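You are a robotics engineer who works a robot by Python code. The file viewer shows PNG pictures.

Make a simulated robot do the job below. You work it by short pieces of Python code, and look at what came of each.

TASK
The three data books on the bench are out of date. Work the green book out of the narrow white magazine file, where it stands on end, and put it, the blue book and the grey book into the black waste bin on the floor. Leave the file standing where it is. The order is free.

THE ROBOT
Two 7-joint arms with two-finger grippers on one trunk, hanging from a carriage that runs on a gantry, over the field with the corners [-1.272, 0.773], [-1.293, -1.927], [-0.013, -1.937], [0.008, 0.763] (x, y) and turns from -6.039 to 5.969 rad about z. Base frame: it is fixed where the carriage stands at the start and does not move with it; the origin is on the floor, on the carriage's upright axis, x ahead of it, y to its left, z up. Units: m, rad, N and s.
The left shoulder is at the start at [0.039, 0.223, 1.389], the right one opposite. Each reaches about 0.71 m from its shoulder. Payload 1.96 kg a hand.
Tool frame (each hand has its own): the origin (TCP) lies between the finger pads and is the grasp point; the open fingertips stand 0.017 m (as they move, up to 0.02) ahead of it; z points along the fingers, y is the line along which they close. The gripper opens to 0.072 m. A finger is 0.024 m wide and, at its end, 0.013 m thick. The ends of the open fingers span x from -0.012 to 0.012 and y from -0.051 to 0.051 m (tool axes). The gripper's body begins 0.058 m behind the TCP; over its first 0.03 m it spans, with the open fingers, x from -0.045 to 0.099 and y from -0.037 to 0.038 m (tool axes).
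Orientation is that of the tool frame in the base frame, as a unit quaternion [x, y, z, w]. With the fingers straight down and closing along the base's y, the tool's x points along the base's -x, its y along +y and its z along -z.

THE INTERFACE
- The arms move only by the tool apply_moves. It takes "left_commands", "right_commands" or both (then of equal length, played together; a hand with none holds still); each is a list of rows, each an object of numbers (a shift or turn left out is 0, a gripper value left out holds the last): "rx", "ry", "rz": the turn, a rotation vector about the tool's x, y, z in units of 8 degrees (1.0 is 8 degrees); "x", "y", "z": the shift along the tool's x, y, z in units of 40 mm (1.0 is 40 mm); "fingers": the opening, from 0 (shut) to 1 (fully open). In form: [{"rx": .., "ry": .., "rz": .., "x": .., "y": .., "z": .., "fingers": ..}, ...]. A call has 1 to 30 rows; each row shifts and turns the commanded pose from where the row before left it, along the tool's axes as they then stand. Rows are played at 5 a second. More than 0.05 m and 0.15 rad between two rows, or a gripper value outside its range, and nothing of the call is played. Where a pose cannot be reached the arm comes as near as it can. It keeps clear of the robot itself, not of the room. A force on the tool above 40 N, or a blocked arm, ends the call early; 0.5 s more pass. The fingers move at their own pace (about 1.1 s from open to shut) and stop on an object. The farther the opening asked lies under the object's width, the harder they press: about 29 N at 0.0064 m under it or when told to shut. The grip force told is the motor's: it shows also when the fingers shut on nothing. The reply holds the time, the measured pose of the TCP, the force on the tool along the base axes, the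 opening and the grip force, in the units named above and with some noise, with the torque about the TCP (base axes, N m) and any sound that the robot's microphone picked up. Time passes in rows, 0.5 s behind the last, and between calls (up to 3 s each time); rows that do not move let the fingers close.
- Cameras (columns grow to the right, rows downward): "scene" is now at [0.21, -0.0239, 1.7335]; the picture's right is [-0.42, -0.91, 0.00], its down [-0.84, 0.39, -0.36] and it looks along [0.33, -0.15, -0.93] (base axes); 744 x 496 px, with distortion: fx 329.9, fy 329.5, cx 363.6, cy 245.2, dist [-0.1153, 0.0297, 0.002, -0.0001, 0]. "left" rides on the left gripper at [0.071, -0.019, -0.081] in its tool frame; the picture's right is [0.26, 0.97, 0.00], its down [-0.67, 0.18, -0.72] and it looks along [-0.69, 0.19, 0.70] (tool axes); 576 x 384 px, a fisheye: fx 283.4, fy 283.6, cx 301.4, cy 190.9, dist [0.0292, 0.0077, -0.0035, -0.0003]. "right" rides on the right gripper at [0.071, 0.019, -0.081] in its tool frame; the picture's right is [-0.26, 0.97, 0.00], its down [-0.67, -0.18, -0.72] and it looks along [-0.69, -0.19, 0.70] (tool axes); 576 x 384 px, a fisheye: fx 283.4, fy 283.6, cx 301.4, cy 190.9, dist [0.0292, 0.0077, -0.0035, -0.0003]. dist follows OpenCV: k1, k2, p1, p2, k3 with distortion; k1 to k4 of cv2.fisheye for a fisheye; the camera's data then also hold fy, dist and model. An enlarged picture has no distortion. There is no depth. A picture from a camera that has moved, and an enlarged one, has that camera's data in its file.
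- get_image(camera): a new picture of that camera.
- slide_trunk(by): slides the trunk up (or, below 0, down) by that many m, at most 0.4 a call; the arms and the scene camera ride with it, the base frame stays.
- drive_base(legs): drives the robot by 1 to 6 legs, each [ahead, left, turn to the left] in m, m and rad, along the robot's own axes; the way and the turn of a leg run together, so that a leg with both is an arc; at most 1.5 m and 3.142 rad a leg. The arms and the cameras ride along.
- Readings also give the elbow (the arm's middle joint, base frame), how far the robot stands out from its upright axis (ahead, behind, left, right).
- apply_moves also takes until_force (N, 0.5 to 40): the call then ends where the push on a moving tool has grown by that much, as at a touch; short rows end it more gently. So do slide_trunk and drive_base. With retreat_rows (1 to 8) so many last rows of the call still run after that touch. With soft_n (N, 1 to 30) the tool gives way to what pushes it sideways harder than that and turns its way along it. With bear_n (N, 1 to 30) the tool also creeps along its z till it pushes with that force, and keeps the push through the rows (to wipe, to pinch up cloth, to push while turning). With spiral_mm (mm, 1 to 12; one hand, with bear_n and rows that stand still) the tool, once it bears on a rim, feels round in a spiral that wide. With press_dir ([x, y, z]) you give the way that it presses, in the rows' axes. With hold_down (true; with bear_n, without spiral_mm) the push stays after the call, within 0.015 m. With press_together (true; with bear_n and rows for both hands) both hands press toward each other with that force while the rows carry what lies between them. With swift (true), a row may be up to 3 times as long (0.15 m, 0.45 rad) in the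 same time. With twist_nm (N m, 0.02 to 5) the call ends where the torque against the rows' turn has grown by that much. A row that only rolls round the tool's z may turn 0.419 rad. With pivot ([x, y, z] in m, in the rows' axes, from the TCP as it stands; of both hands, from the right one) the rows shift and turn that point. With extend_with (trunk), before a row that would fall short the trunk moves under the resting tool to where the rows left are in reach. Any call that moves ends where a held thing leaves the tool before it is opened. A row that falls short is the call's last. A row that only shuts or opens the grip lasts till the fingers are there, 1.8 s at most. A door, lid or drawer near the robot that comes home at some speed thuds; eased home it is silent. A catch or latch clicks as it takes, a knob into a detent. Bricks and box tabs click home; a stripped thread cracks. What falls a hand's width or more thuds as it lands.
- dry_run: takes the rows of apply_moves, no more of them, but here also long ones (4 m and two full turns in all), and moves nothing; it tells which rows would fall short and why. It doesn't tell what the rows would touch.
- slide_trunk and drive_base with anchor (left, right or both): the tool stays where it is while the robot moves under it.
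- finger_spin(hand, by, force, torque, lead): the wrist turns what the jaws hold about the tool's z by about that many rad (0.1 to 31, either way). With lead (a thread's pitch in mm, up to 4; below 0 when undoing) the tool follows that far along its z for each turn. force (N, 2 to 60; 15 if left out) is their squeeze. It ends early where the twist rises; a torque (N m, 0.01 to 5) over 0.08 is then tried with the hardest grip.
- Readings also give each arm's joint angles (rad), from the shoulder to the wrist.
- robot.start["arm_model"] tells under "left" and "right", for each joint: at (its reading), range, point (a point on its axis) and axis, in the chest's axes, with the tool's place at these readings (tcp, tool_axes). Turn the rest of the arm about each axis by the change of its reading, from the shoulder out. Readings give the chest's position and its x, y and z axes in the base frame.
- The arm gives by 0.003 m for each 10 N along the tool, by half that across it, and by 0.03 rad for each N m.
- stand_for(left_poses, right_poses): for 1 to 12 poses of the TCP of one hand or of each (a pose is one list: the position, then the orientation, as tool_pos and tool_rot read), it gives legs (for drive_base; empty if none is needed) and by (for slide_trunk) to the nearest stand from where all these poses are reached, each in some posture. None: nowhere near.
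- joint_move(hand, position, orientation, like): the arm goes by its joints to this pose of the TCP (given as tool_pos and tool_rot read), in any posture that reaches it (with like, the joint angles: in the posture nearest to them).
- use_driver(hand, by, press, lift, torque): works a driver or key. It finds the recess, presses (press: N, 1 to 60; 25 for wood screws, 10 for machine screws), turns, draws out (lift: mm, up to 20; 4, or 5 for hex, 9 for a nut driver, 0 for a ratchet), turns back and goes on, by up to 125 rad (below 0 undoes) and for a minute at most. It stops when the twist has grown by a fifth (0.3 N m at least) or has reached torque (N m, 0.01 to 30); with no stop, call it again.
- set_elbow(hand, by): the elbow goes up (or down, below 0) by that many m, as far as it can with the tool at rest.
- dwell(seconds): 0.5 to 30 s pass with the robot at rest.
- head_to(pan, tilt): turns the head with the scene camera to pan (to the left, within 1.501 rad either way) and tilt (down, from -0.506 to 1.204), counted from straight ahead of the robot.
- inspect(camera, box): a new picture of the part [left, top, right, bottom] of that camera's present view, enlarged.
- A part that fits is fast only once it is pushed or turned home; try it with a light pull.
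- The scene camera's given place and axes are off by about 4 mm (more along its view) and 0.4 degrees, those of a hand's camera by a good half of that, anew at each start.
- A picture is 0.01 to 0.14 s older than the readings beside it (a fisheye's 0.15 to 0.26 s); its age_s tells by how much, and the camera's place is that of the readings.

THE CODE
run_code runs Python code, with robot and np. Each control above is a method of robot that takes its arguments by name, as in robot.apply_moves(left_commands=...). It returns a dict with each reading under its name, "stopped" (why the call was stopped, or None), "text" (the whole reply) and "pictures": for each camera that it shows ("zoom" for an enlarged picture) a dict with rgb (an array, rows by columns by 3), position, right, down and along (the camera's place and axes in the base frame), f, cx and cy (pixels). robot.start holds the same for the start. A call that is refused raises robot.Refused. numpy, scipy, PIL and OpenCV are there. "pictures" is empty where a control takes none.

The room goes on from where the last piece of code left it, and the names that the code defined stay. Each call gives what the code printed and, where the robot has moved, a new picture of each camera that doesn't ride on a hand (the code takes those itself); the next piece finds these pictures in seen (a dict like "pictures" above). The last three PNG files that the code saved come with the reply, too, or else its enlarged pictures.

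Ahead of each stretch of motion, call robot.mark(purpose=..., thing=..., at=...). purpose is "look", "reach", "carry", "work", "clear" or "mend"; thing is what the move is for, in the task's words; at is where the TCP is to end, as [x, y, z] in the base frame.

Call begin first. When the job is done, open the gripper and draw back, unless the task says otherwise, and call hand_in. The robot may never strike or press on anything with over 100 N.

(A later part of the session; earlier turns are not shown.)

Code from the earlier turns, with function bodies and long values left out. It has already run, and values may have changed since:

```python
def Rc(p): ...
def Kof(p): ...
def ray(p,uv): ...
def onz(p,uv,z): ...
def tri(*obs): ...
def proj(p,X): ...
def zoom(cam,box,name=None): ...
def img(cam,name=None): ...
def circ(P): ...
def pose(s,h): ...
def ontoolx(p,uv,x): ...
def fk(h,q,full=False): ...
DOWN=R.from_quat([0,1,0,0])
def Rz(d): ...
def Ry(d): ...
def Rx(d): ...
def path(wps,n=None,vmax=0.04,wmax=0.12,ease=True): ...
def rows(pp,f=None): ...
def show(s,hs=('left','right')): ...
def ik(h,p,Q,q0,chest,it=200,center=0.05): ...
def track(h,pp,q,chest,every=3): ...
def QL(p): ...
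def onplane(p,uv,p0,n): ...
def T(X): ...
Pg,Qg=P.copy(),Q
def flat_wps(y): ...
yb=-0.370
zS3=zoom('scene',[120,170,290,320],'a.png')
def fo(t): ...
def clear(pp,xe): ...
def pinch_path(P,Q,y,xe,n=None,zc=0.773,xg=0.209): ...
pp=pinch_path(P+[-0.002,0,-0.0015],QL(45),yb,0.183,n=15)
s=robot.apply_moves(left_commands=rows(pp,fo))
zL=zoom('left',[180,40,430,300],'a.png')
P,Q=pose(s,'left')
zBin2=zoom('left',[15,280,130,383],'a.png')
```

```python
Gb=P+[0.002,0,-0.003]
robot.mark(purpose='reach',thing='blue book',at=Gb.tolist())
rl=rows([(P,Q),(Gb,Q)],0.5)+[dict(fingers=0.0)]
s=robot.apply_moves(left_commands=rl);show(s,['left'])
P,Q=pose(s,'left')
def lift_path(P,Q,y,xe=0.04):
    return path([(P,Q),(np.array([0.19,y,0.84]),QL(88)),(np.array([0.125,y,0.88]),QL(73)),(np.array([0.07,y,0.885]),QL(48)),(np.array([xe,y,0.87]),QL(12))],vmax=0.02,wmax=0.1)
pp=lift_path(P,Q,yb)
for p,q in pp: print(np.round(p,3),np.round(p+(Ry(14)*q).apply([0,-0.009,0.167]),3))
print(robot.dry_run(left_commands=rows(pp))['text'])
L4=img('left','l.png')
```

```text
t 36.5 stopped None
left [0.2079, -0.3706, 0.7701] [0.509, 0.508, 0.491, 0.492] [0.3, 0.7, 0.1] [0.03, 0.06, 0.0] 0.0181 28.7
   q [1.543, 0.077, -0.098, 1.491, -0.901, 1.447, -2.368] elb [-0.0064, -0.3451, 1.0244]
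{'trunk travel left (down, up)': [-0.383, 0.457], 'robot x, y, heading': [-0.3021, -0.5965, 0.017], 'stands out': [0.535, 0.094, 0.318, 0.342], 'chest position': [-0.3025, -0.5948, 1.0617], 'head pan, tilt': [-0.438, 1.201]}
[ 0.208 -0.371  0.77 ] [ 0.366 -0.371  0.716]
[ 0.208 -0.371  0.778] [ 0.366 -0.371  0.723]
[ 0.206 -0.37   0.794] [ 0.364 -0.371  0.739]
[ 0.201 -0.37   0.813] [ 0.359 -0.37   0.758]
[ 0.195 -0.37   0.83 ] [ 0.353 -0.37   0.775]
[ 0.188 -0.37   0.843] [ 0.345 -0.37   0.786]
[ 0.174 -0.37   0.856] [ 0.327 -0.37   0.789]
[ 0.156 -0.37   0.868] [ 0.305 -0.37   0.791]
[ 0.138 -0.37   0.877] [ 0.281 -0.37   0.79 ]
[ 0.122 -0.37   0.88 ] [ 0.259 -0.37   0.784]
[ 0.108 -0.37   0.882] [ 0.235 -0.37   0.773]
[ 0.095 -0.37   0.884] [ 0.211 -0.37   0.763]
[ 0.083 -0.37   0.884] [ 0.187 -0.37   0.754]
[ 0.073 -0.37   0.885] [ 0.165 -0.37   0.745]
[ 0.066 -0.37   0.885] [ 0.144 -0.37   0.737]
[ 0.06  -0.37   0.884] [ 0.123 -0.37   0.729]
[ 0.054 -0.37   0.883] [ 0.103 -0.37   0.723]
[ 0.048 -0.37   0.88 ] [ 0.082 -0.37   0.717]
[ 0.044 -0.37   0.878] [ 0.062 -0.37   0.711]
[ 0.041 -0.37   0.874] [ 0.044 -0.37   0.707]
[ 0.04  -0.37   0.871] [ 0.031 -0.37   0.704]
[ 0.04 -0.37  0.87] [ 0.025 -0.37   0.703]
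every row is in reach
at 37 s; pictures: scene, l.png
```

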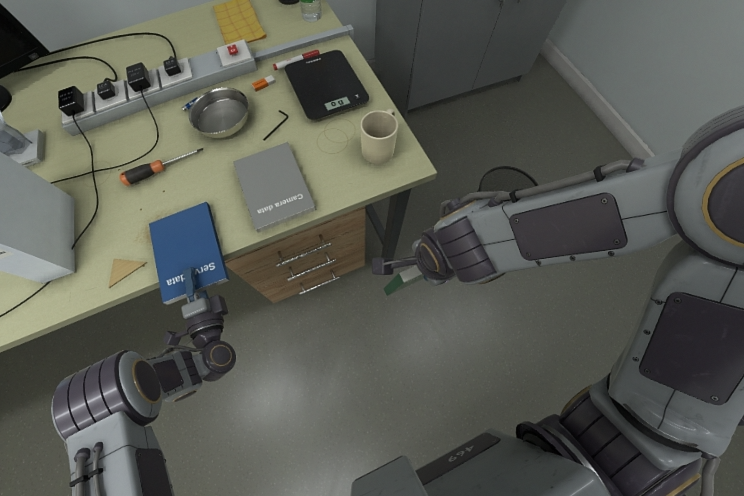

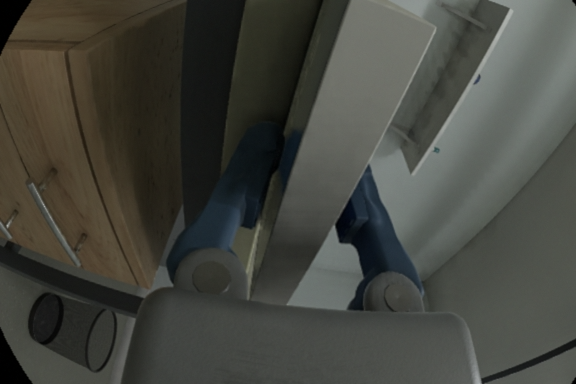

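```python
robot.mark(purpose='carry',thing='blue book',at=[0.04,yb,0.87])
s=robot.apply_moves(left_commands=rows(pp));show(s)
L5=img('left','l.png');R5=img('right','r.png')
top3=[(415,49),(431,65),(420,110),(390,157),(356,177),(343,160),(355,118),(385,72)]
for h in (0.25,0.27,0.29): print(h,circ([onz(zBin2,u,h) for u in top3]))
```

```text
t 41.5 stopped None
left [0.0424, -0.3703, 0.8693] [0.702, 0.705, 0.072, 0.073] [0.5, 0.0, -2.6] [-0.01, 0.03, 0.0] 0.0181 27.9
   q [2.475, 0.607, 0.583, 2.257, 0.819, -0.133, -1.742] elb [-0.1114, -0.235, 1.2177]
right [0.0246, -0.7887, 0.8584] [0.7, 0.71, 0.02, 0.077] [0.5, 0.0, -2.4] [0.03, 0.01, -0.01] 0.0179 29.0
   q [2.564, 0.26, 0.429, 2.32, 0.559, -0.19, 1.641] elb [-0.0966, -0.8702, 1.261]
{'trunk travel left (down, up)': [-0.383, 0.457], 'robot x, y, heading': [-0.3021, -0.5965, 0.017], 'stands out': [0.375, 0.094, 0.43, 0.342], 'chest position': [-0.3026, -0.5949, 1.0618], 'head pan, tilt': [-0.438, 1.201]}
0.25 (array([ 0.2813, -1.5225,  0.155 ]), np.float64(0.017172267458879814))
0.27 (array([ 0.2751, -1.4741,  0.1489]), np.float64(0.016494994055377132))
0.29 (array([ 0.269 , -1.4258,  0.1428]), np.float64(0.01581772065211312))
at 42 s; pictures: scene, l.png, r.png
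```

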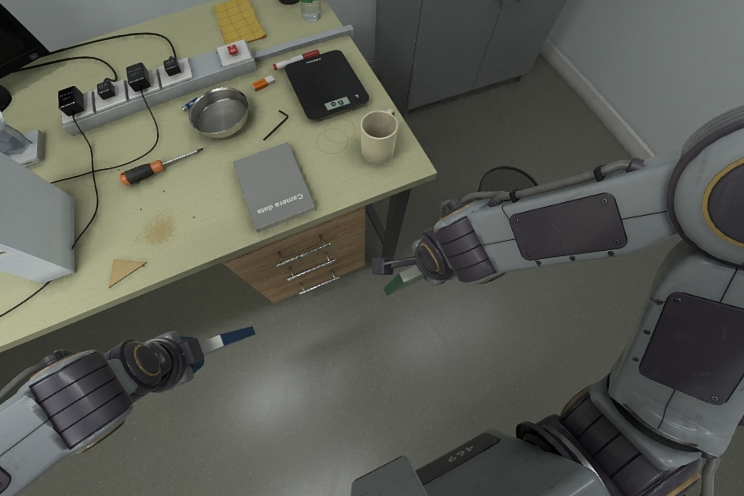

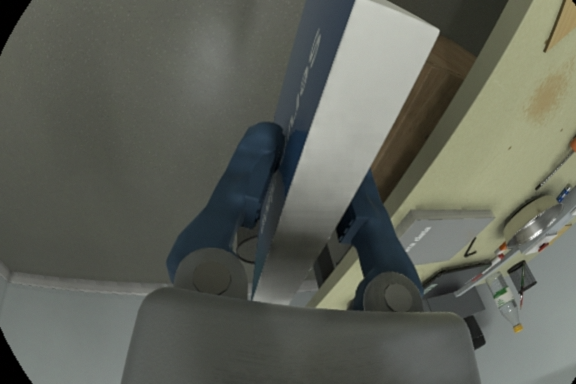

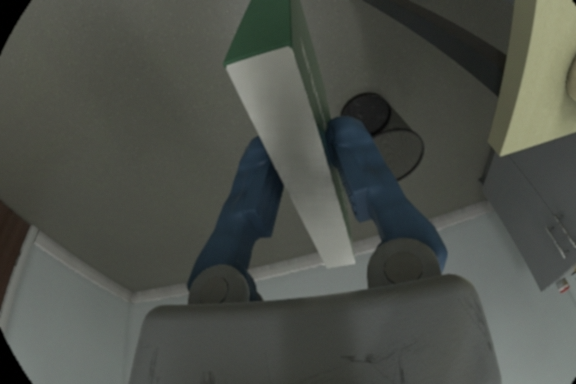

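```python
def legs_to(s,pts):
    c=np.array(s['chest position'][:2]);ax=np.array(s['chest axes']);th=np.arctan2(ax[0][1],ax[0][0]);out=[]
    for p in pts:
        d=np.array(p)-c;c=np.array(p)
        out.append([float(d[0]*np.cos(th)+d[1]*np.sin(th)),float(-d[0]*np.sin(th)+d[1]*np.cos(th)),0.0])
    return out
print(s['chest axes'])
robot.mark(purpose='carry',thing='green book and blue book',at=[0.27,-1.63,0.86])
lg=legs_to(s,[(-0.25,-1.31),(-0.05,-1.44)]);print(lg)
s=robot.drive_base(legs=lg);show(s)
S4=img('scene');c=proj(S4,[[0.275,-1.436,0.2]])[0]
zB4=zoom('scene',[int(c[0]-55),int(c[1]-55),int(c[0]+55),int(c[1]+55)],'a.png')
L5=img('left','l.png')
```

```text
[[0.9998, 0.018, -0.0002], [-0.018, 0.9998, 0.0], [0.0002, 0.0, 1.0]]
[[0.03971918856342979, -0.7159309715746783, 0.0], [0.19762750603522156, -0.133579073429555, 0.0]]
t 47.1 stopped None
left [0.3014, -1.2115, 0.8695] [0.701, 0.706, 0.073, 0.073] [0.1, -0.6, -3.3] [0.04, 0.04, 0.02] 0.0181 29.0
   q [2.477, 0.607, 0.583, 2.257, 0.819, -0.133, -1.742] elb [0.146, -1.0753, 1.2212]
right [0.2845, -1.631, 0.8589] [0.698, 0.712, 0.02, 0.078] [0.3, 0.1, -2.8] [0.03, 0.07, 0.0] 0.0179 28.8
   q [2.564, 0.26, 0.429, 2.32, 0.559, -0.19, 1.641] elb [0.1631, -1.7116, 1.2596]
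{'trunk travel left (down, up)': [-0.383, 0.457], 'robot x, y, heading': [-0.0406, -1.4384, 0.022], 'stands out': [0.375, 0.094, 0.43, 0.342], 'chest position': [-0.0417, -1.438, 1.06], 'head pan, tilt': [-0.438, 1.201]}
at 47 s; pictures: scene, a.png, l.png
```

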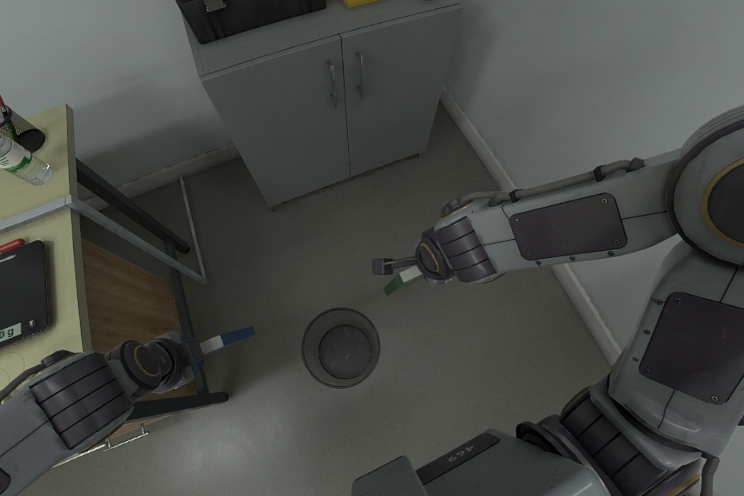

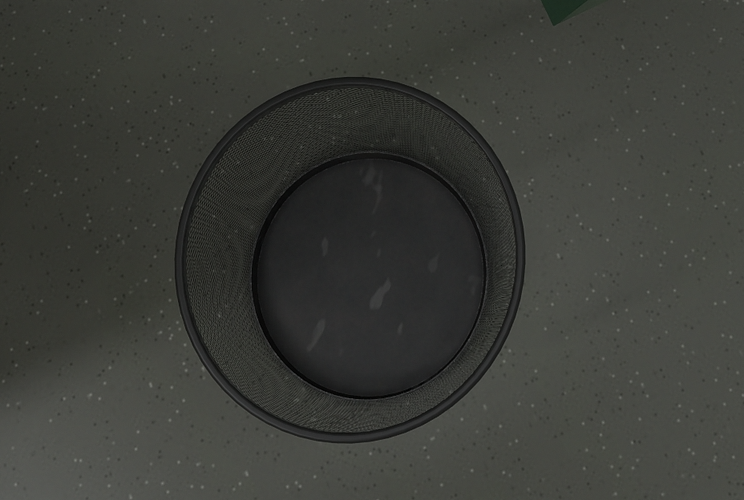

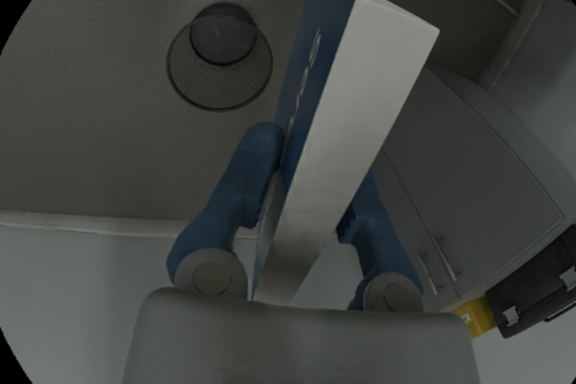

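```python
robot.mark(purpose='carry',thing='green book and blue book',at=[0.285,-1.631,0.51])
s=robot.slide_trunk(by=-0.345);show(s)
S5=img('scene');c=proj(S5,[[0.275,-1.436,0.25]])[0]
zB5=zoom('scene',[int(c[0]-70),int(c[1]-70),int(c[0]+70),int(c[1]+70)],'a.png')
L5=img('left','l.png')
c=proj(L5,[[0.275,-1.436,0.25]])[0];print(c)
```

```text
t 51.9 stopped None
left [0.3007, -1.2132, 0.5256] [0.701, 0.706, 0.073, 0.073] [0.0, 0.3, -3.2] [0.05, 0.02, -0.03] 0.0181 29.3
   q [2.475, 0.609, 0.588, 2.257, 0.824, -0.134, -1.74] elb [0.1458, -1.0768, 0.8763]
right [0.2846, -1.6306, 0.5137] [0.698, 0.712, 0.02, 0.078] [-0.5, 0.7, -2.5] [0.03, 0.01, 0.0] 0.0179 28.6
   q [2.56, 0.264, 0.433, 2.318, 0.564, -0.19, 1.639] elb [0.1658, -1.7099, 0.9153]
{'trunk travel left (down, up)': [-0.038, 0.802], 'robot x, y, heading': [-0.0402, -1.4387, 0.022], 'stands out': [0.375, 0.094, 0.431, 0.342], 'chest position': [-0.0421, -1.4387, 0.7156], 'head pan, tilt': [-0.438, 1.201]}
[213.1438 152.8733]
at 52 s; pictures: scene, a.png, l.png
```

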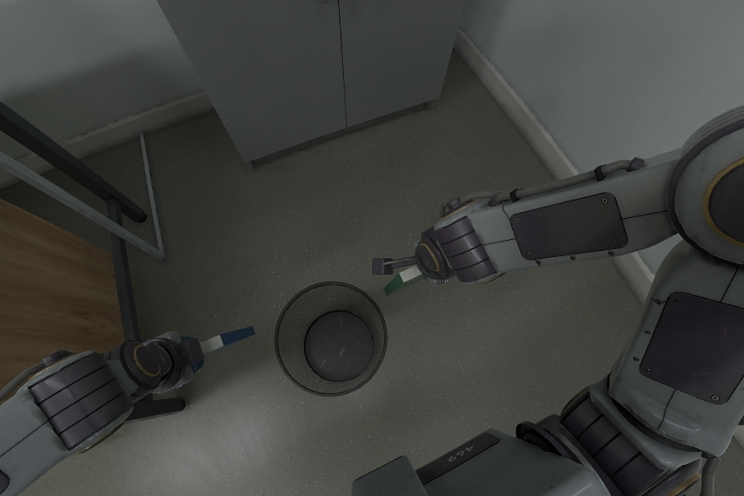

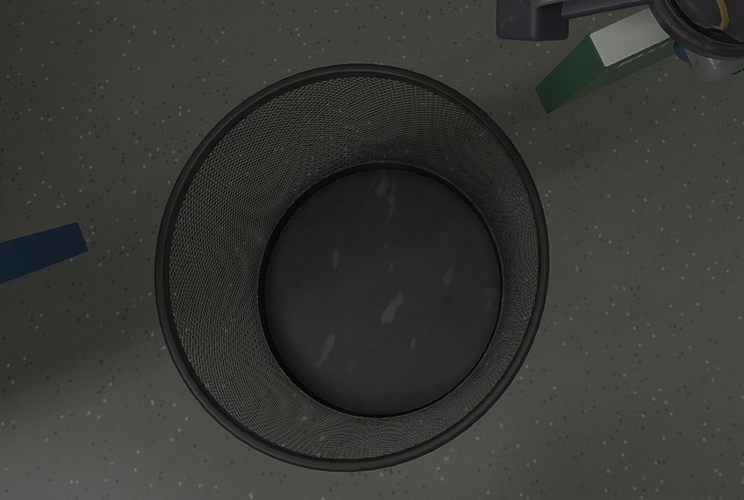

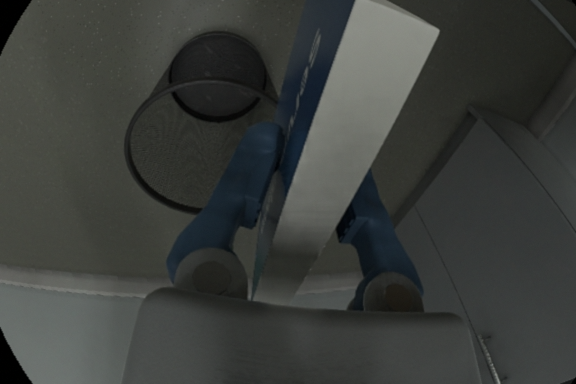

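```python
ro=[(155,275),(175,185),(240,103),(355,63),(470,100),(535,185),(549,255),(520,365),(440,447),(340,471),(240,440),(178,365)]
ri=[(169,275),(355,77),(537,255),(340,460),(250,113),(510,358)]
rL=[(124,150),(140,105),(175,84),(215,78),(260,91),(135,180),(165,205),(195,214)]
for h in (0.26,0.275,0.29): print(h,circ([onz(zB5,u,h) for u in ro]),circ([onz(zB5,u,h) for u in ri])[0],circ([onz(L5,u,h) for u in rL]))
print('floor',circ([onz(zB5,u,0.005) for u in [(266,295),(385,168),(500,290),(380,416),(300,205),(470,375)]]))
P,Q=pose(s,'right')
zC5=zoom('scene',[355,235,455,305],'a.png')
print('green bottom',[onz(zB5,u,0.33) for u in [(535,89),(548,113)]])
# green book corners in tool frame
cg=np.array([[x,y,z] for x in(0.381,0.514) for y in(-0.0895,-0.072) for z in(0.766,0.9565)]);cg[:,1]-=(cg[:,0]-0.4365)*0.038
cgT=Qg.inv().apply(cg-Pg);print(Q.apply(cgT)+P)
print('blue bottom',[onz(zB5,u,0.362) for u in [(77,222),(88,250)]])
```

```text
0.26 (array([ 0.274 , -1.4177,  0.134 ]), np.float64(0.0011330854191042294)) [ 0.2724 -1.4173  0.1253] (array([ 0.2732, -1.4432,  0.1404]), np.float64(0.0009536317355958446))
0.275 (array([ 0.2721, -1.4184,  0.1315]), np.float64(0.0011118320978058815)) [ 0.2705 -1.418   0.123 ] (array([ 0.2729, -1.4299,  0.1342]), np.float64(0.0009116708203299739))
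0.29 (array([ 0.2701, -1.4192,  0.129 ]), np.float64(0.0010905787761764096)) [ 0.2686 -1.4188  0.1206] (array([ 0.2725, -1.4166,  0.128 ]), np.float64(0.000869709903905419))
floor (array([ 0.2698, -1.4196,  0.1053]), np.float64(0.0012654900268086328))
green bottom [array([ 0.3144, -1.5695,  0.33  ]), array([ 0.2966, -1.5705,  0.33  ])]
[[ 0.3001 -1.5742  0.331 ]
 [ 0.2736 -1.5757  0.5196]
 [ 0.3174 -1.5731  0.3335]
 [ 0.2909 -1.5746  0.5221]
 [ 0.3036 -1.7073  0.3305]
 [ 0.2771 -1.7087  0.5191]
 [ 0.3209 -1.7062  0.3329]
 [ 0.2944 -1.7076  0.5215]]
blue bottom [array([ 0.3447, -1.278 ,  0.362 ]), array([ 0.3263, -1.2793,  0.362 ])]
at 52 s; pictures: a.png
```

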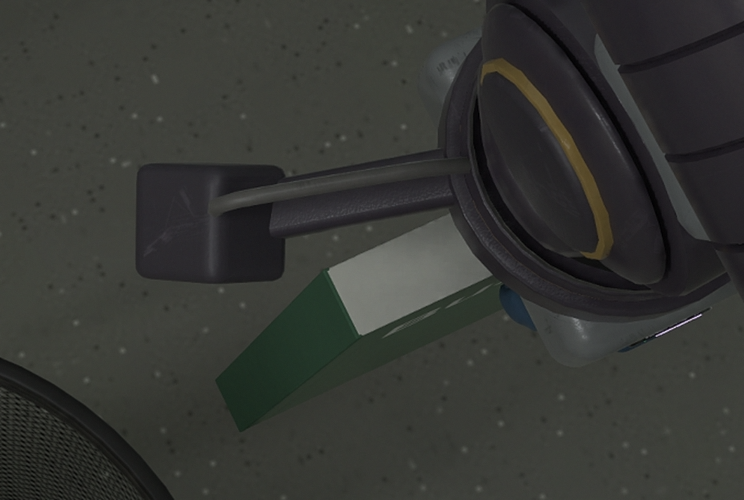

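```python
BC=np.array([0.272,-1.420])
def hand_pts(h,op=0.02):
    sg=1 if h=='right' else -1
    al=np.array([-0.69,-0.19*sg,0.70]);rt=np.array([-0.26*sg,0.97,0]);dn=np.array([-0.67,-0.18*sg,-0.72])
    c=np.array([0.071,0.019*sg,-0.081])-0.014*al
    cam=np.array([c+0.013*(a*al+b*rt+d*dn) for a in(-1,1) for b in(-1,1) for d in(-1,1)])
    body=np.array([[x,y,z] for x in(-0.025,0.025) for y in(-0.038,0.038) for z in(-0.058,-0.09)]+[[0.045*np.cos(t),0.045*np.sin(t),z] for t in np.linspace(0,6.28,13) for z in(-0.09,-0.14)]+[[-0.06,y,z] for y in(-0.02,0.02) for z in (-0.08,-0.12)]+[[x,y*(op+0.015),0] for x in(-.012,.012) for y in(-1,1)])
    return cam,body
def binclr(W):
    r=np.linalg.norm(W[:,:2]-BC,axis=1);rr=0.105+(0.121-0.105)*np.clip(W[:,2],0,0.287)/0.287
    return round(float((rr-r).min()),4)
for tilt,roll,p in [(8,5,[-0.04,-0.012,0.189]),(8,5,[-0.035,-0.015,0.189]),(8,3,[-0.035,-0.012,0.189]),(8,2,[-0.038,-0.012,0.19]),(8,0,[-0.038,-0.012,0.19])]:
    Qq=Ry(-tilt)*Rz(-90)*Ry(-roll)*DOWN;p=np.array(p)+[*BC,0];cam,body=hand_pts('right')
    B=Qq.apply(cgT)+p
    print(tilt,roll,p,'cam',binclr(Qq.apply(cam)+p),'body',binclr(Qq.apply(body)+p),'book',binclr(B),B[:,2].min(),B[0::2,:2].mean(0)-BC)
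```

```text
8 5 [ 0.232 -1.432  0.189] cam 0.0159 body 0.017 book 0.0128 0.006055058607609298 [-0.014  -0.0229]
8 5 [ 0.237 -1.435  0.189] cam 0.0204 body 0.022 book 0.0109 0.006055058607609298 [-0.009  -0.0259]
8 3 [ 0.237 -1.432  0.189] cam 0.0204 body 0.0219 book 0.0154 0.0034791504087724467 [-0.009  -0.0164]
8 2 [ 0.234 -1.432  0.19 ] cam 0.0208 body 0.0187 book 0.014 0.0032752466062862806 [-0.0119 -0.0132]
8 0 [ 0.234 -1.432  0.19 ] cam 0.0237 body 0.0174 book 0.014 0.0010373730872758058 [-0.012  -0.0068]
at 52 s; pictures: none, as the robot has not moved
```

```python
QGB=Ry(-9)*Rz(-90)*Ry(-4)*DOWN
Eg=np.array([0.236,-1.432,0.208])
pp=path([(P,Q),(np.array([0.25,-1.47,0.505]),QGB),(np.array([0.238,-1.430,0.46]),QGB),(Eg,QGB)],vmax=0.027)
for p,q in pp:
    B=q.apply(cgT)+p
    if B[:,2].min()<0.31: print(np.round(p,3),binclr(B),round(B[:,2].min(),3))
t=robot.dry_run(right_commands=rows(pp+[(Eg+[0,0,-0.03],QGB)]))['text'];print(t)
assert 'every row is in reach' in t
robot.mark(purpose='carry',thing='green book',at=[0.236,-1.432,0.189])
s=robot.apply_moves(right_commands=rows(pp));show(s,['right'])
assert s['stopped'] is None
P,Q=pose(s,'right')
s=robot.apply_moves(right_commands=rows(path([(P,Q),(P+[0,0,-0.03],Q)],n=7,ease=False)),until_force=2.5);show(s,['right'])
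img('right','r.png');zoom('scene',[260,270,400,410],'a.png')
```

```text
[ 0.239 -1.433  0.472] 0.0206 0.288
[ 0.238 -1.43   0.449] 0.0227 0.265
[ 0.237 -1.43   0.427] 0.0226 0.243
[ 0.237 -1.43   0.404] 0.0224 0.22
[ 0.237 -1.43   0.379] 0.0222 0.195
[ 0.236 -1.43   0.354] 0.022 0.17
[ 0.236 -1.43   0.328] 0.0217 0.144
[ 0.236 -1.431  0.301] 0.0215 0.117
[ 0.236 -1.431  0.272] 0.0205 0.088
[ 0.236 -1.431  0.242] 0.0185 0.058
[ 0.236 -1.432  0.219] 0.0168 0.035
[ 0.236 -1.432  0.208] 0.016 0.024
every row is in reach
t 56.4 stopped None
right [0.2368, -1.4326, 0.2095] [0.706, 0.704, 0.031, 0.078] [0.7, -0.6, -2.6] [0.01, 0.05, -0.01] 0.0179 28.8
   q [1.105, -0.264, 0.817, 1.133, 0.899, 0.328, 1.55] elb [0.2128, -1.567, 0.5878]
{'trunk travel left (down, up)': [-0.038, 0.802], 'robot x, y, heading': [-0.0402, -1.4387, 0.022], 'stands out': [0.374, 0.094, 0.431, 0.285], 'chest position': [-0.0422, -1.4395, 0.7145], 'head pan, tilt': [-0.438, 1.201]}
t 58.1 stopped stopped in row 6 (right hand): the force on the tool changed by as much as was asked; the commanded pose now lies on the row's line, as far along as the tool got
right [0.2348, -1.4321, 0.1902] [0.706, 0.704, 0.031, 0.078] [-1.3, 0.4, -3.4] [0.06, 0.03, 0.02] 0.0179 28.7
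   q [1.042, -0.288, 0.778, 1.031, 0.855, 0.311, 1.508] elb [0.2038, -1.5637, 0.5747]
{'trunk travel left (down, up)': [-0.038, 0.802], 'robot x, y, heading': [-0.0402, -1.4387, 0.022], 'stands out': [0.374, 0.094, 0.43, 0.287], 'chest position': [-0.0422, -1.44, 0.7144], 'head pan, tilt': [-0.438, 1.201], 'stopped in row 6 (right hand)': "the force on the tool changed by as much as was asked; the commanded pose now lies on the row's line, as far along as the tool got"}
at 58 s; pictures: scene, r.png, a.png
```

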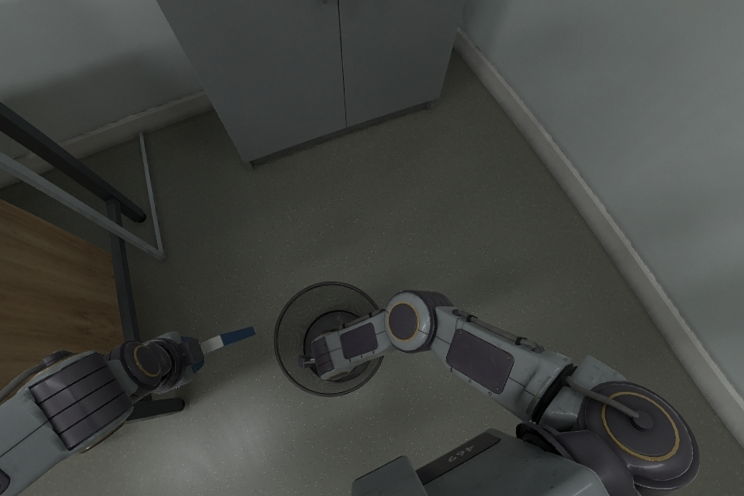

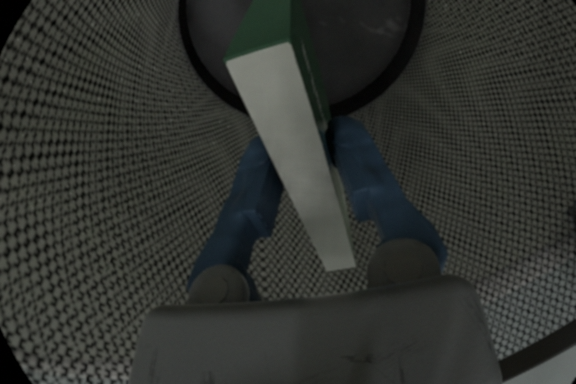

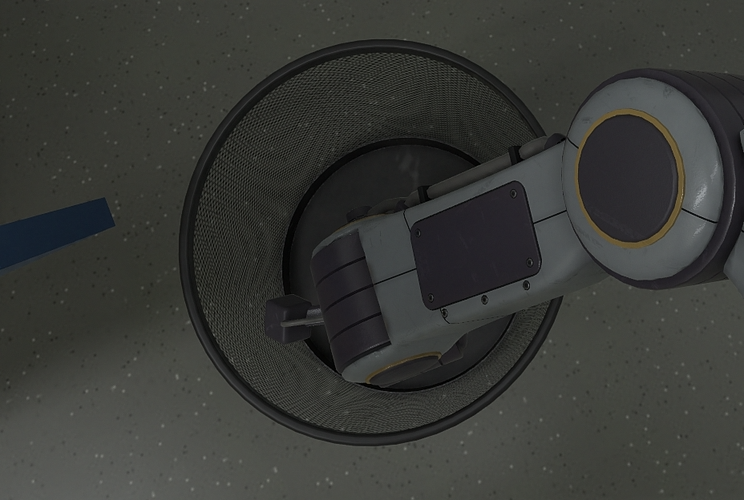

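```python
P,Q=pose(s,'right')
E=np.array([0.27,-1.66,0.40])
robot.mark(purpose='clear',thing='green book',at=E.tolist())
pp=path([(P,Q),(P+[0.003,0,0.05],Q),(np.array([0.245,-1.445,0.32]),Q),(np.array([0.255,-1.53,0.385]),Q),(E,Q)],vmax=0.033)
rr=[dict(fingers=1.0)]+rows(pp)
s=robot.apply_moves(right_commands=rr);show(s,['right']);print([l for l in s['text'].split('\n') if 'sound' in l or 'hear' in l])
zB6=zoom('scene',[260,270,400,410],'a.png')
```

```text
t 62.5 stopped None
right [0.2691, -1.658, 0.4031] [0.706, 0.704, 0.031, 0.078] [0.4, -0.8, -0.3] [0.01, 0.0, 0.01] 0.0721 0.0
   q [1.831, 0.752, 0.878, 2.225, 1.082, 0.309, 1.401] elb [0.2113, -1.8182, 0.7474]
{'trunk travel left (down, up)': [-0.038, 0.802], 'robot x, y, heading': [-0.0402, -1.4387, 0.022], 'stands out': [0.375, 0.094, 0.431, 0.457], 'chest position': [-0.0421, -1.4386, 0.7118], 'head pan, tilt': [-0.438, 1.201]}
[]
at 63 s; pictures: scene, a.png
```

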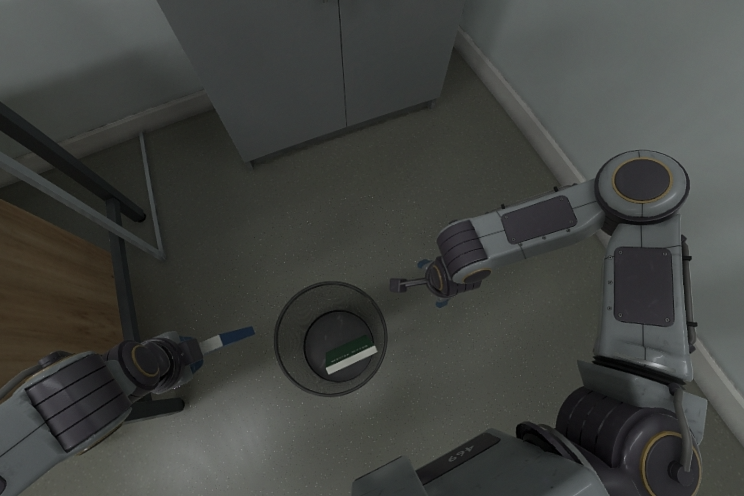

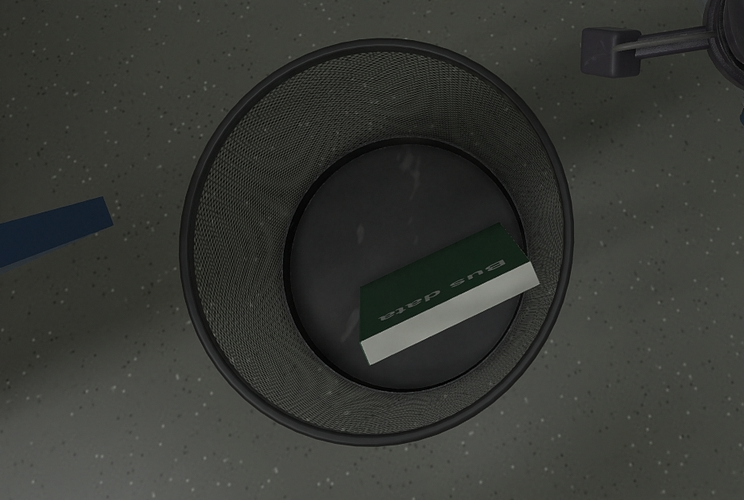

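```python
print('top',[onz(zB6,u,0.19)[:2]-BC for u in [(360,343),(530,261),(369,365),(540,284)]])
print('bot',[onz(zB6,u,0.01)[:2]-BC for u in [(361,287),(500,222)]])
P,Q=pose(s,'left')
cbT=np.array([[x,y,z] for x in(-0.066,0.067) for y in(-0.009,0.009) for z in(0.166,-0.025)])
print(Q.apply(cbT)+P)
for tilt,p in [(12,[-0.012,-0.012,0.17]),(13,[-0.012,-0.014,0.17]),(14,[-0.016,-0.014,0.17])]:
    Qq=QL(tilt);p=np.array(p)+[*BC,0];cam,body=hand_pts('left')
    B=Qq.apply(cbT)+p
    print(tilt,p,'cam',binclr(Qq.apply(cam)+p),'body',binclr(Qq.apply(body)+p),'book',binclr(B),B[:,2].min(),B[0::2,0]-BC[0])
```

```text
top [array([-0.058 ,  0.0464]), array([-0.0557, -0.0885]), array([-0.0743,  0.0459]), array([-0.0733, -0.0885])]
bot [array([-0.0061,  0.0463]), array([-0.0045, -0.0883])]
[[ 0.3261 -1.2791  0.3601]
 [ 0.2869 -1.2793  0.5471]
 [ 0.3438 -1.279   0.3638]
 [ 0.3045 -1.2792  0.5508]
 [ 0.3252 -1.1461  0.36  ]
 [ 0.286  -1.1463  0.547 ]
 [ 0.3428 -1.146   0.3637]
 [ 0.3036 -1.1462  0.5507]]
12 [ 0.26  -1.432  0.17 ] cam 0.011 body 0.0293 book 0.0215 0.005756293060828421 [0.0137 0.0313 0.0137 0.0313]
13 [ 0.26  -1.434  0.17 ] cam 0.0116 body 0.0264 book 0.0186 0.00623000975655616 [0.0166 0.0341 0.0166 0.0341]
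14 [ 0.256 -1.434  0.17 ] cam 0.0079 body 0.0226 book 0.0191 0.006753612377787571 [0.0154 0.0329 0.0154 0.0329]
at 63 s; pictures: none, as the robot has not moved
```

```python
Eb=np.array([BC[0]-0.007,BC[1]-0.017,0.188]);QB=QL(11)
pp=path([(P,Q),(np.array([0.275,-1.39,0.495]),QB),(np.array([0.267,-1.433,0.44]),QB),(Eb,QB)],vmax=0.027)
for p,q in pp:
    B=q.apply(cbT)+p
    if B[:,2].min()<0.32: print(np.round(p,3),binclr(B),round(B[:,2].min(),3))
t=robot.dry_run(left_commands=rows(pp+[(Eb+[0,0,-0.026],QB)]))['text'];print(t)
assert 'every row is in reach' in t
robot.mark(purpose='carry',thing='blue book',at=[Eb[0],Eb[1],0.17])
s=robot.apply_moves(left_commands=rows(pp));show(s,['left'])
assert s['stopped'] is None
P,Q=pose(s,'left')
s=robot.apply_moves(left_commands=rows(path([(P,Q),(P+[0,0,-0.028],Q)],n=7,ease=False)),until_force=2.5);show(s,['left'])
img('left','l.png');zoom('scene',[260,270,400,410],'a.png')
```

```text
[ 0.271 -1.415  0.476] 0.0388 0.311
[ 0.268 -1.43   0.452] 0.0366 0.287
[ 0.267 -1.433  0.428] 0.0329 0.264
[ 0.266 -1.434  0.405] 0.031 0.241
[ 0.266 -1.435  0.381] 0.0292 0.217
[ 0.266 -1.436  0.357] 0.0274 0.192
[ 0.266 -1.436  0.331] 0.0256 0.167
[ 0.265 -1.436  0.305] 0.0239 0.141
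[ 0.265 -1.437  0.278] 0.0222 0.113
[ 0.265 -1.437  0.25 ] 0.0205 0.085
[ 0.265 -1.437  0.221] 0.0189 0.056
[ 0.265 -1.437  0.199] 0.0176 0.034
[ 0.265 -1.437  0.188] 0.017 0.023
every row is in reach
t 67.3 stopped None
left [0.2648, -1.4378, 0.1894] [0.703, 0.705, 0.068, 0.07] [0.1, 0.4, -3.3] [-0.02, 0.04, 0.02] 0.0181 28.9
   q [1.079, -0.288, 0.7, 0.995, 0.712, 0.255, -1.695] elb [0.2005, -1.3012, 0.5824]
{'trunk travel left (down, up)': [-0.038, 0.802], 'robot x, y, heading': [-0.0402, -1.4387, 0.022], 'stands out': [0.36, 0.094, 0.286, 0.456], 'chest position': [-0.0424, -1.4372, 0.7162], 'head pan, tilt': [-0.438, 1.201]}
t 69.3 stopped stopped in row 7 (left hand): the force on the tool changed by as much as was asked; the commanded pose now lies on the row's line, as far along as the tool got
left [0.2663, -1.4365, 0.1673] [0.703, 0.705, 0.068, 0.07] [-0.9, -0.4, -3.1] [-0.03, 0.03, -0.01] 0.0181 28.6
   q [0.981, -0.326, 0.646, 0.82, 0.661, 0.195, -1.751] elb [0.1846, -1.3093, 0.5648]
{'trunk travel left (down, up)': [-0.038, 0.802], 'robot x, y, heading': [-0.0402, -1.4387, 0.022], 'stands out': [0.36, 0.094, 0.287, 0.456], 'chest position': [-0.0423, -1.4371, 0.7166], 'head pan, tilt': [-0.438, 1.201], 'stopped in row 7 (left hand)': "the force on the tool changed by as much as was asked; the commanded pose now lies on the row's line, as far along as the tool got"}
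at 69 s; pictures: scene, l.png, a.png
```

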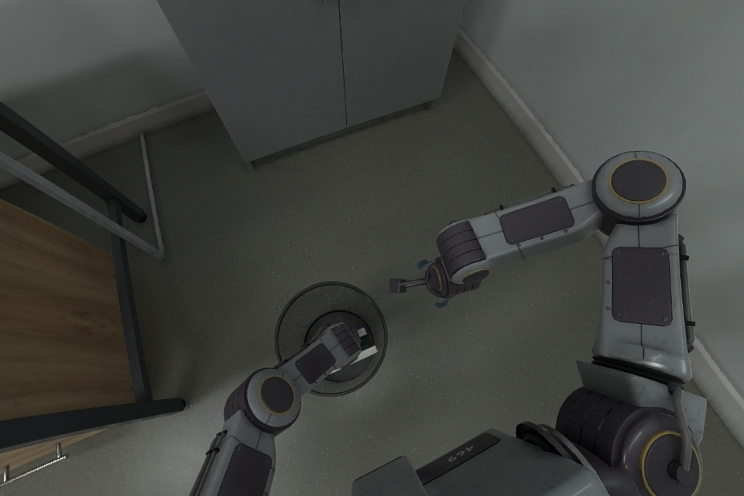

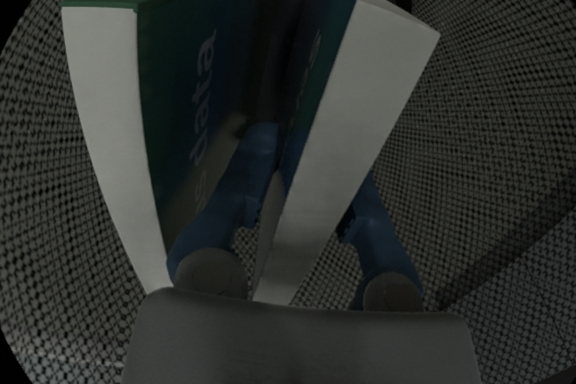

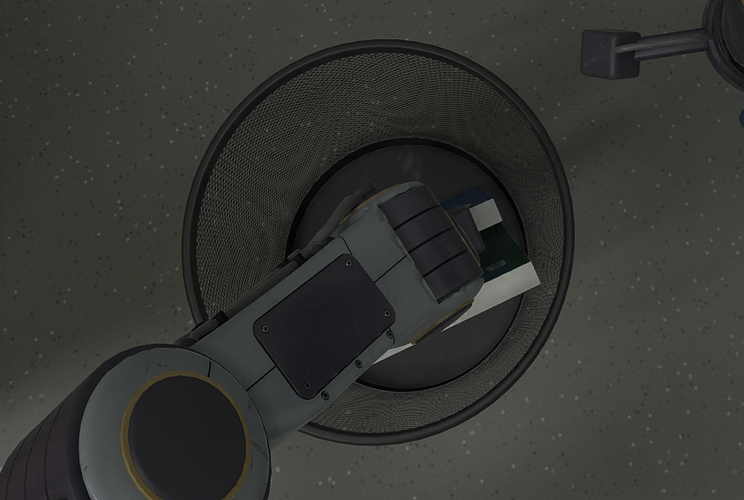

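```python
P,Q=pose(s,'left')
E=np.array([0.31,-1.25,0.49])
robot.mark(purpose='clear',thing='blue book',at=E.tolist())
pp=path([(P,Q),(P+[-0.004,0,0.05],Q),(np.array([0.264,-1.432,0.31]),Q),(np.array([0.28,-1.37,0.42]),QL(22)),(E,QL(35))],vmax=0.033)
rl=[dict(fingers=0.5)]+rows(pp,lambda t:float(0.5*np.clip((0.85-t)/0.35,0,1)))
s=robot.apply_moves(left_commands=rl);show(s,['left'])
zB6=zoom('scene',[260,270,400,410],'a.png')
```

```text
t 73.5 stopped None
left [0.3118, -1.2506, 0.4918] [0.676, 0.673, 0.213, 0.211] [0.0, 0.5, -0.5] [-0.02, -0.01, -0.03] 0.0 27.4
   q [2.046, 0.627, 0.932, 2.416, 1.115, 0.599, -1.485] elb [0.1942, -1.0766, 0.8037]
{'trunk travel left (down, up)': [-0.038, 0.802], 'robot x, y, heading': [-0.0402, -1.4387, 0.022], 'stands out': [0.379, 0.094, 0.428, 0.456], 'chest position': [-0.041, -1.4381, 0.7157], 'head pan, tilt': [-0.438, 1.201]}
at 74 s; pictures: scene, a.png
```

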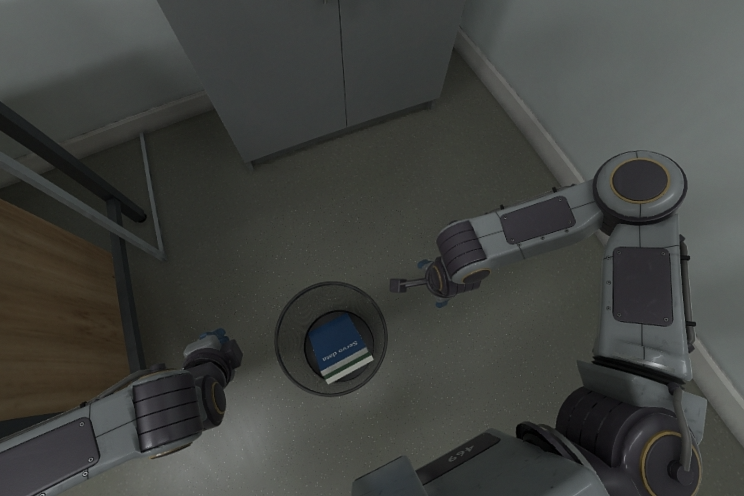

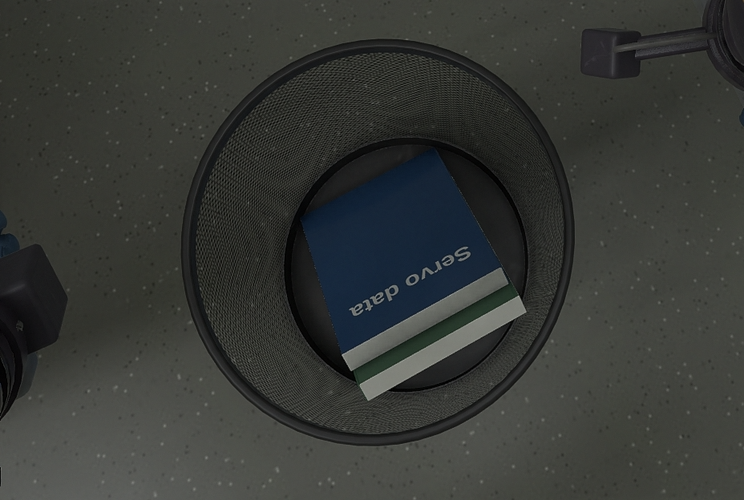

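```python
yg=-0.588
robot.mark(purpose='reach',thing='grey book',at=[0.338,yg,0.798])
s=robot.slide_trunk(by=0.345)
assert s['stopped'] is None
lg=legs_to(s,[(-0.25,-1.31),(-0.305,-0.812)]);print(lg)
s=robot.drive_base(legs=lg);show(s)
S6=img('scene');L6=img('left','l.png')
c=proj(S6,[[0.33,yg,0.78]])[0];print(c)
zS6=zoom('scene',[int(c[0]-75),int(c[1]-65),int(c[0]+75),int(c[1]+65)],'a.png')
```

```text
[[-0.20487524929824613, 0.13265527590330314, 0.0], [-0.0430320144508079, 0.49917656769153884, 0.0]]
t 83.3 stopped None
left [0.0521, -0.6199, 0.8361] [0.676, 0.673, 0.213, 0.212] [-0.4, 0.1, 0.0] [-0.01, 0.01, 0.0] 0.0 27.1
   q [2.033, 0.634, 0.939, 2.414, 1.122, 0.604, -1.489] elb [-0.0609, -0.4445, 1.1456]
right [0.0092, -1.0279, 0.7463] [0.707, 0.702, 0.032, 0.078] [0.3, 0.8, -0.4] [-0.03, 0.02, -0.01] 0.0721 0.0
   q [1.82, 0.749, 0.873, 2.217, 1.073, 0.319, 1.398] elb [-0.0507, -1.1868, 1.0932]
{'trunk travel left (down, up)': [-0.383, 0.457], 'robot x, y, heading': [-0.2995, -0.8077, 0.02], 'stands out': [0.379, 0.094, 0.43, 0.456], 'chest position': [-0.3022, -0.8083, 1.0599], 'head pan, tilt': [-0.438, 1.201]}
[183.4138 225.849 ]
at 83 s; pictures: scene, l.png, a.png
```

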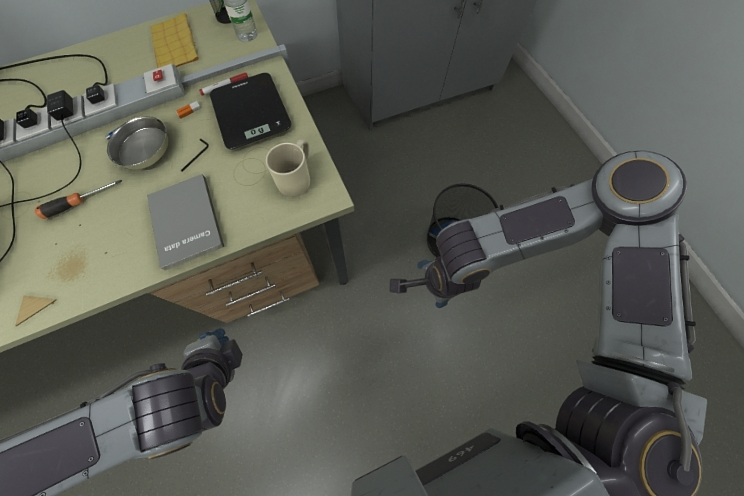

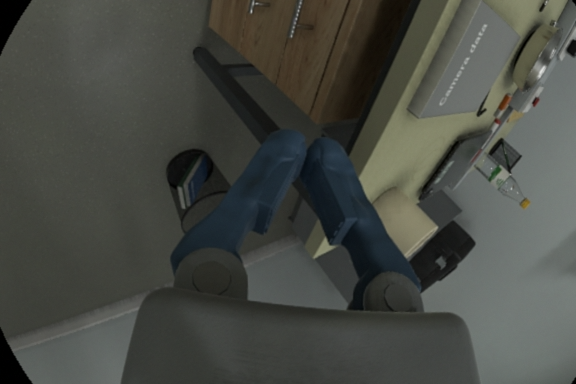

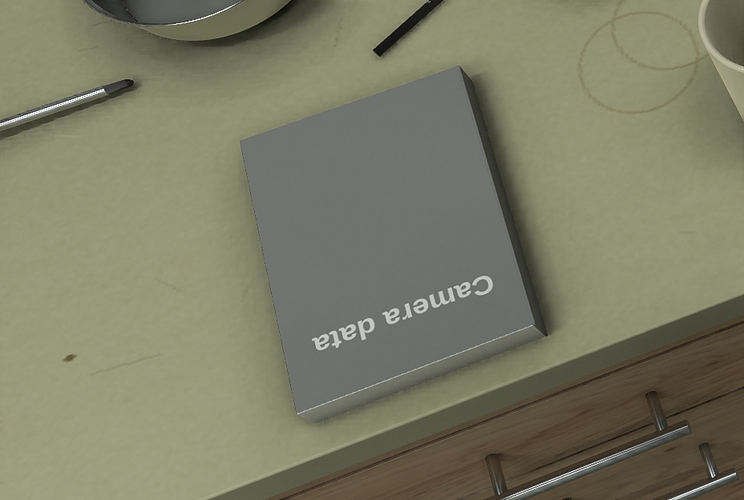

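```python
C=np.array([onz(zS6,u,0.781) for u in [(297,414),(533,324),(459,66),(240,142)]]);print(C,C.mean(0))
print([onz(zS6,u,0.762) for u in [(205,499),(743,292)]])
yg=float(C.mean(0)[1])+0.001
assert abs(yg+0.588)<0.01 and abs(C.mean(0)[0]-0.35)<0.006
robot.mark(purpose='reach',thing='grey book',at=[0.338,yg,0.798])
pp=path([pose(s,'left'),(np.array([0.21,yg-0.008,0.842]),QL(42)),(np.array([0.338,yg,0.808]),QL(45))])
s=robot.apply_moves(left_commands=rows(pp));show(s,['left'])
assert s['stopped'] is None
P,Q=pose(s,'left')
s=robot.apply_moves(left_commands=rows(path([(P,Q),(P+[0,0,-0.02],Q)],n=5,ease=False)),until_force=3);show(s,['left'])
P,Q=pose(s,'left')
assert abs(P[2]-0.798)<0.005
E=P+[-0.08,0,0]
robot.mark(purpose='work',thing='grey book',at=E.tolist())
rl=[{'x':0}]*2+rows(path([(P,Q),(E,Q)],n=11))
s=robot.apply_moves(left_commands=rl,bear_n=9,press_dir=Q.inv().apply([0,0,-1]).tolist());show(s,['left'])
L3=img('left','l.png')
zS3=zoom('scene',[120,170,290,320],'a.png')
```

```text
[[ 0.2552 -0.5217  0.781 ]
 [ 0.2548 -0.6547  0.781 ]
 [ 0.4424 -0.657   0.781 ]
 [ 0.4426 -0.523   0.781 ]] [ 0.3488 -0.5891  0.781 ]
[array([ 0.2368, -0.4563,  0.762 ]), array([ 0.235 , -0.7685,  0.762 ])]
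t 85.9 stopped None
left [0.3368, -0.5891, 0.8091] [0.654, 0.653, 0.269, 0.27] [0.5, -0.4, 1.2] [-0.01, -0.01, 0.0] 0.0 28.0
   q [1.634, 0.297, 0.913, 0.897, 0.49, 0.098, -2.372] elb [-0.0088, -0.5221, 1.0631]
{'trunk travel left (down, up)': [-0.383, 0.457], 'robot x, y, heading': [-0.2996, -0.8073, 0.02], 'stands out': [0.666, 0.094, 0.352, 0.456], 'chest position': [-0.3023, -0.8082, 1.0602], 'head pan, tilt': [-0.438, 1.201]}
t 87.4 stopped stopped in row 5 (left hand): the force on the tool changed by as much as was asked; the commanded pose now lies on the row's line, as far along as the tool got
left [0.338, -0.5882, 0.7986] [0.654, 0.653, 0.269, 0.271] [0.0, -0.4, 0.3] [0.01, -0.03, 0.02] 0.0 27.9
   q [1.606, 0.283, 0.899, 0.867, 0.464, 0.096, -2.367] elb [-0.0104, -0.5286, 1.0506]
{'trunk travel left (down, up)': [-0.384, 0.456], 'robot x, y, heading': [-0.2995, -0.8073, 0.02], 'stands out': [0.666, 0.094, 0.348, 0.456], 'chest position': [-0.3022, -0.8082, 1.0602], 'head pan, tilt': [-0.438, 1.201], 'stopped in row 5 (left hand)': "the force on the tool changed by as much as was asked; the commanded pose now lies on the row's line, as far along as the tool got"}
t 90.4 stopped None
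left [0.2609, -0.5893, 0.7986] [0.652, 0.653, 0.273, 0.274] [3.3, 0.5, 8.0] [0.0, -0.04, 0.03] 0.0 27.5
   q [1.761, 0.522, 0.848, 1.477, 0.482, 0.421, -2.25] elb [-0.0306, -0.4673, 1.0848]
{'trunk travel left (down, up)': [-0.384, 0.456], 'robot x, y, heading': [-0.2995, -0.8073, 0.02], 'stands out': [0.59, 0.094, 0.41, 0.456], 'chest position': [-0.3009, -0.8066, 1.0602], 'head pan, tilt': [-0.438, 1.201]}
at 90 s; pictures: scene, l.png, a.png
```

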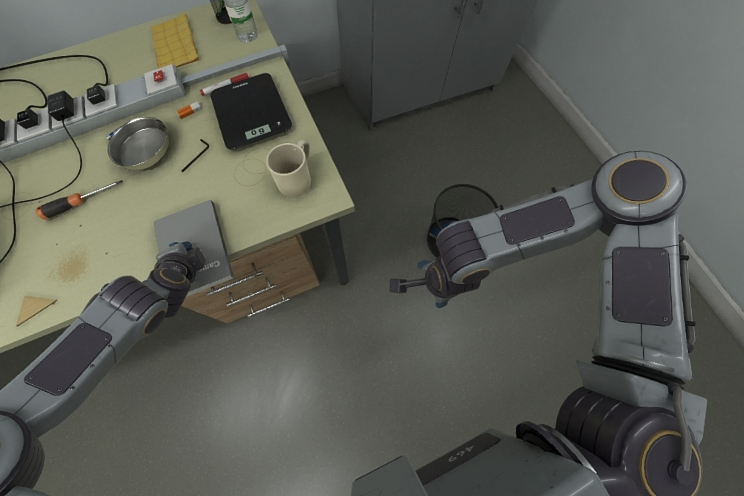

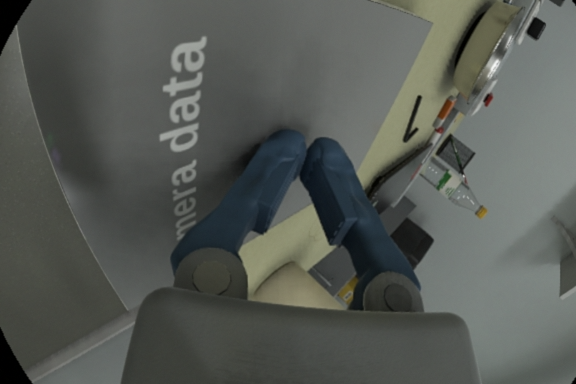

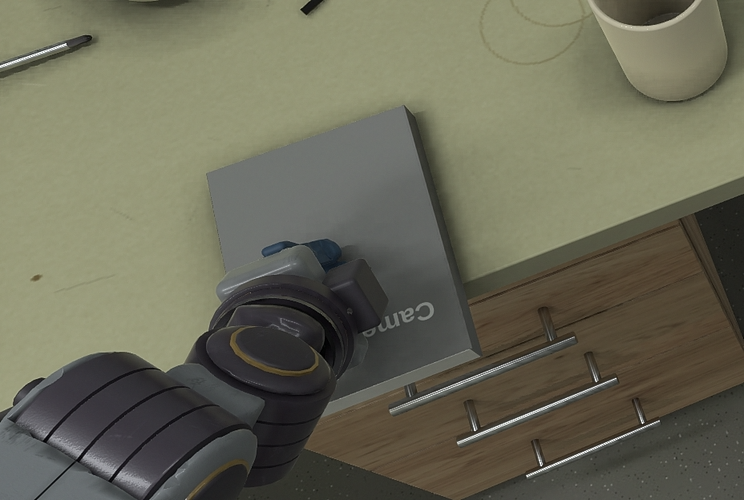

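```python
C=np.array([onz(zS3,u,0.781) for u in [(470,348),(405,105),(207,173),(335,399)]]);print(C)
xe=float((C[0,0]+C[3,0])/2);assert abs(xe-0.182)<0.006
P,Q=pose(s,'left')
pp=pinch_path(P+[-0.003,0,-0.001],QL(45),yg,xe,n=15,zc=0.7715,xg=0.208)
t=robot.dry_run(left_commands=rows(pp,fo))['text'];print(t);assert 'every row is in reach' in t
robot.mark(purpose='reach',thing='grey book',at=[0.208,yg,0.771])
s=robot.apply_moves(left_commands=rows(pp,fo));show(s,['left'])
L4=img('left','l.png')
zL=zoom('left',[180,40,430,300],'a.png')
```

```text
[[ 0.1817 -0.6547  0.781 ]
 [ 0.3693 -0.6602  0.781 ]
 [ 0.372  -0.5256  0.781 ]
 [ 0.1836 -0.5697  0.781 ]]
every row is in reach
t 93.9 stopped None
left [0.2091, -0.5873, 0.7667] [0.508, 0.509, 0.492, 0.492] [0.0, 0.4, -0.6] [-0.01, -0.03, -0.01] 0.0537 0.1
   q [1.513, 0.101, -0.051, 1.454, -0.951, 1.424, -2.463] elb [-0.0085, -0.55, 1.0172]
{'trunk travel left (down, up)': [-0.384, 0.456], 'robot x, y, heading': [-0.2996, -0.8073, 0.02], 'stands out': [0.538, 0.094, 0.316, 0.456], 'chest position': [-0.302, -0.8073, 1.0607], 'head pan, tilt': [-0.438, 1.201]}
at 94 s; pictures: scene, l.png, a.png
```

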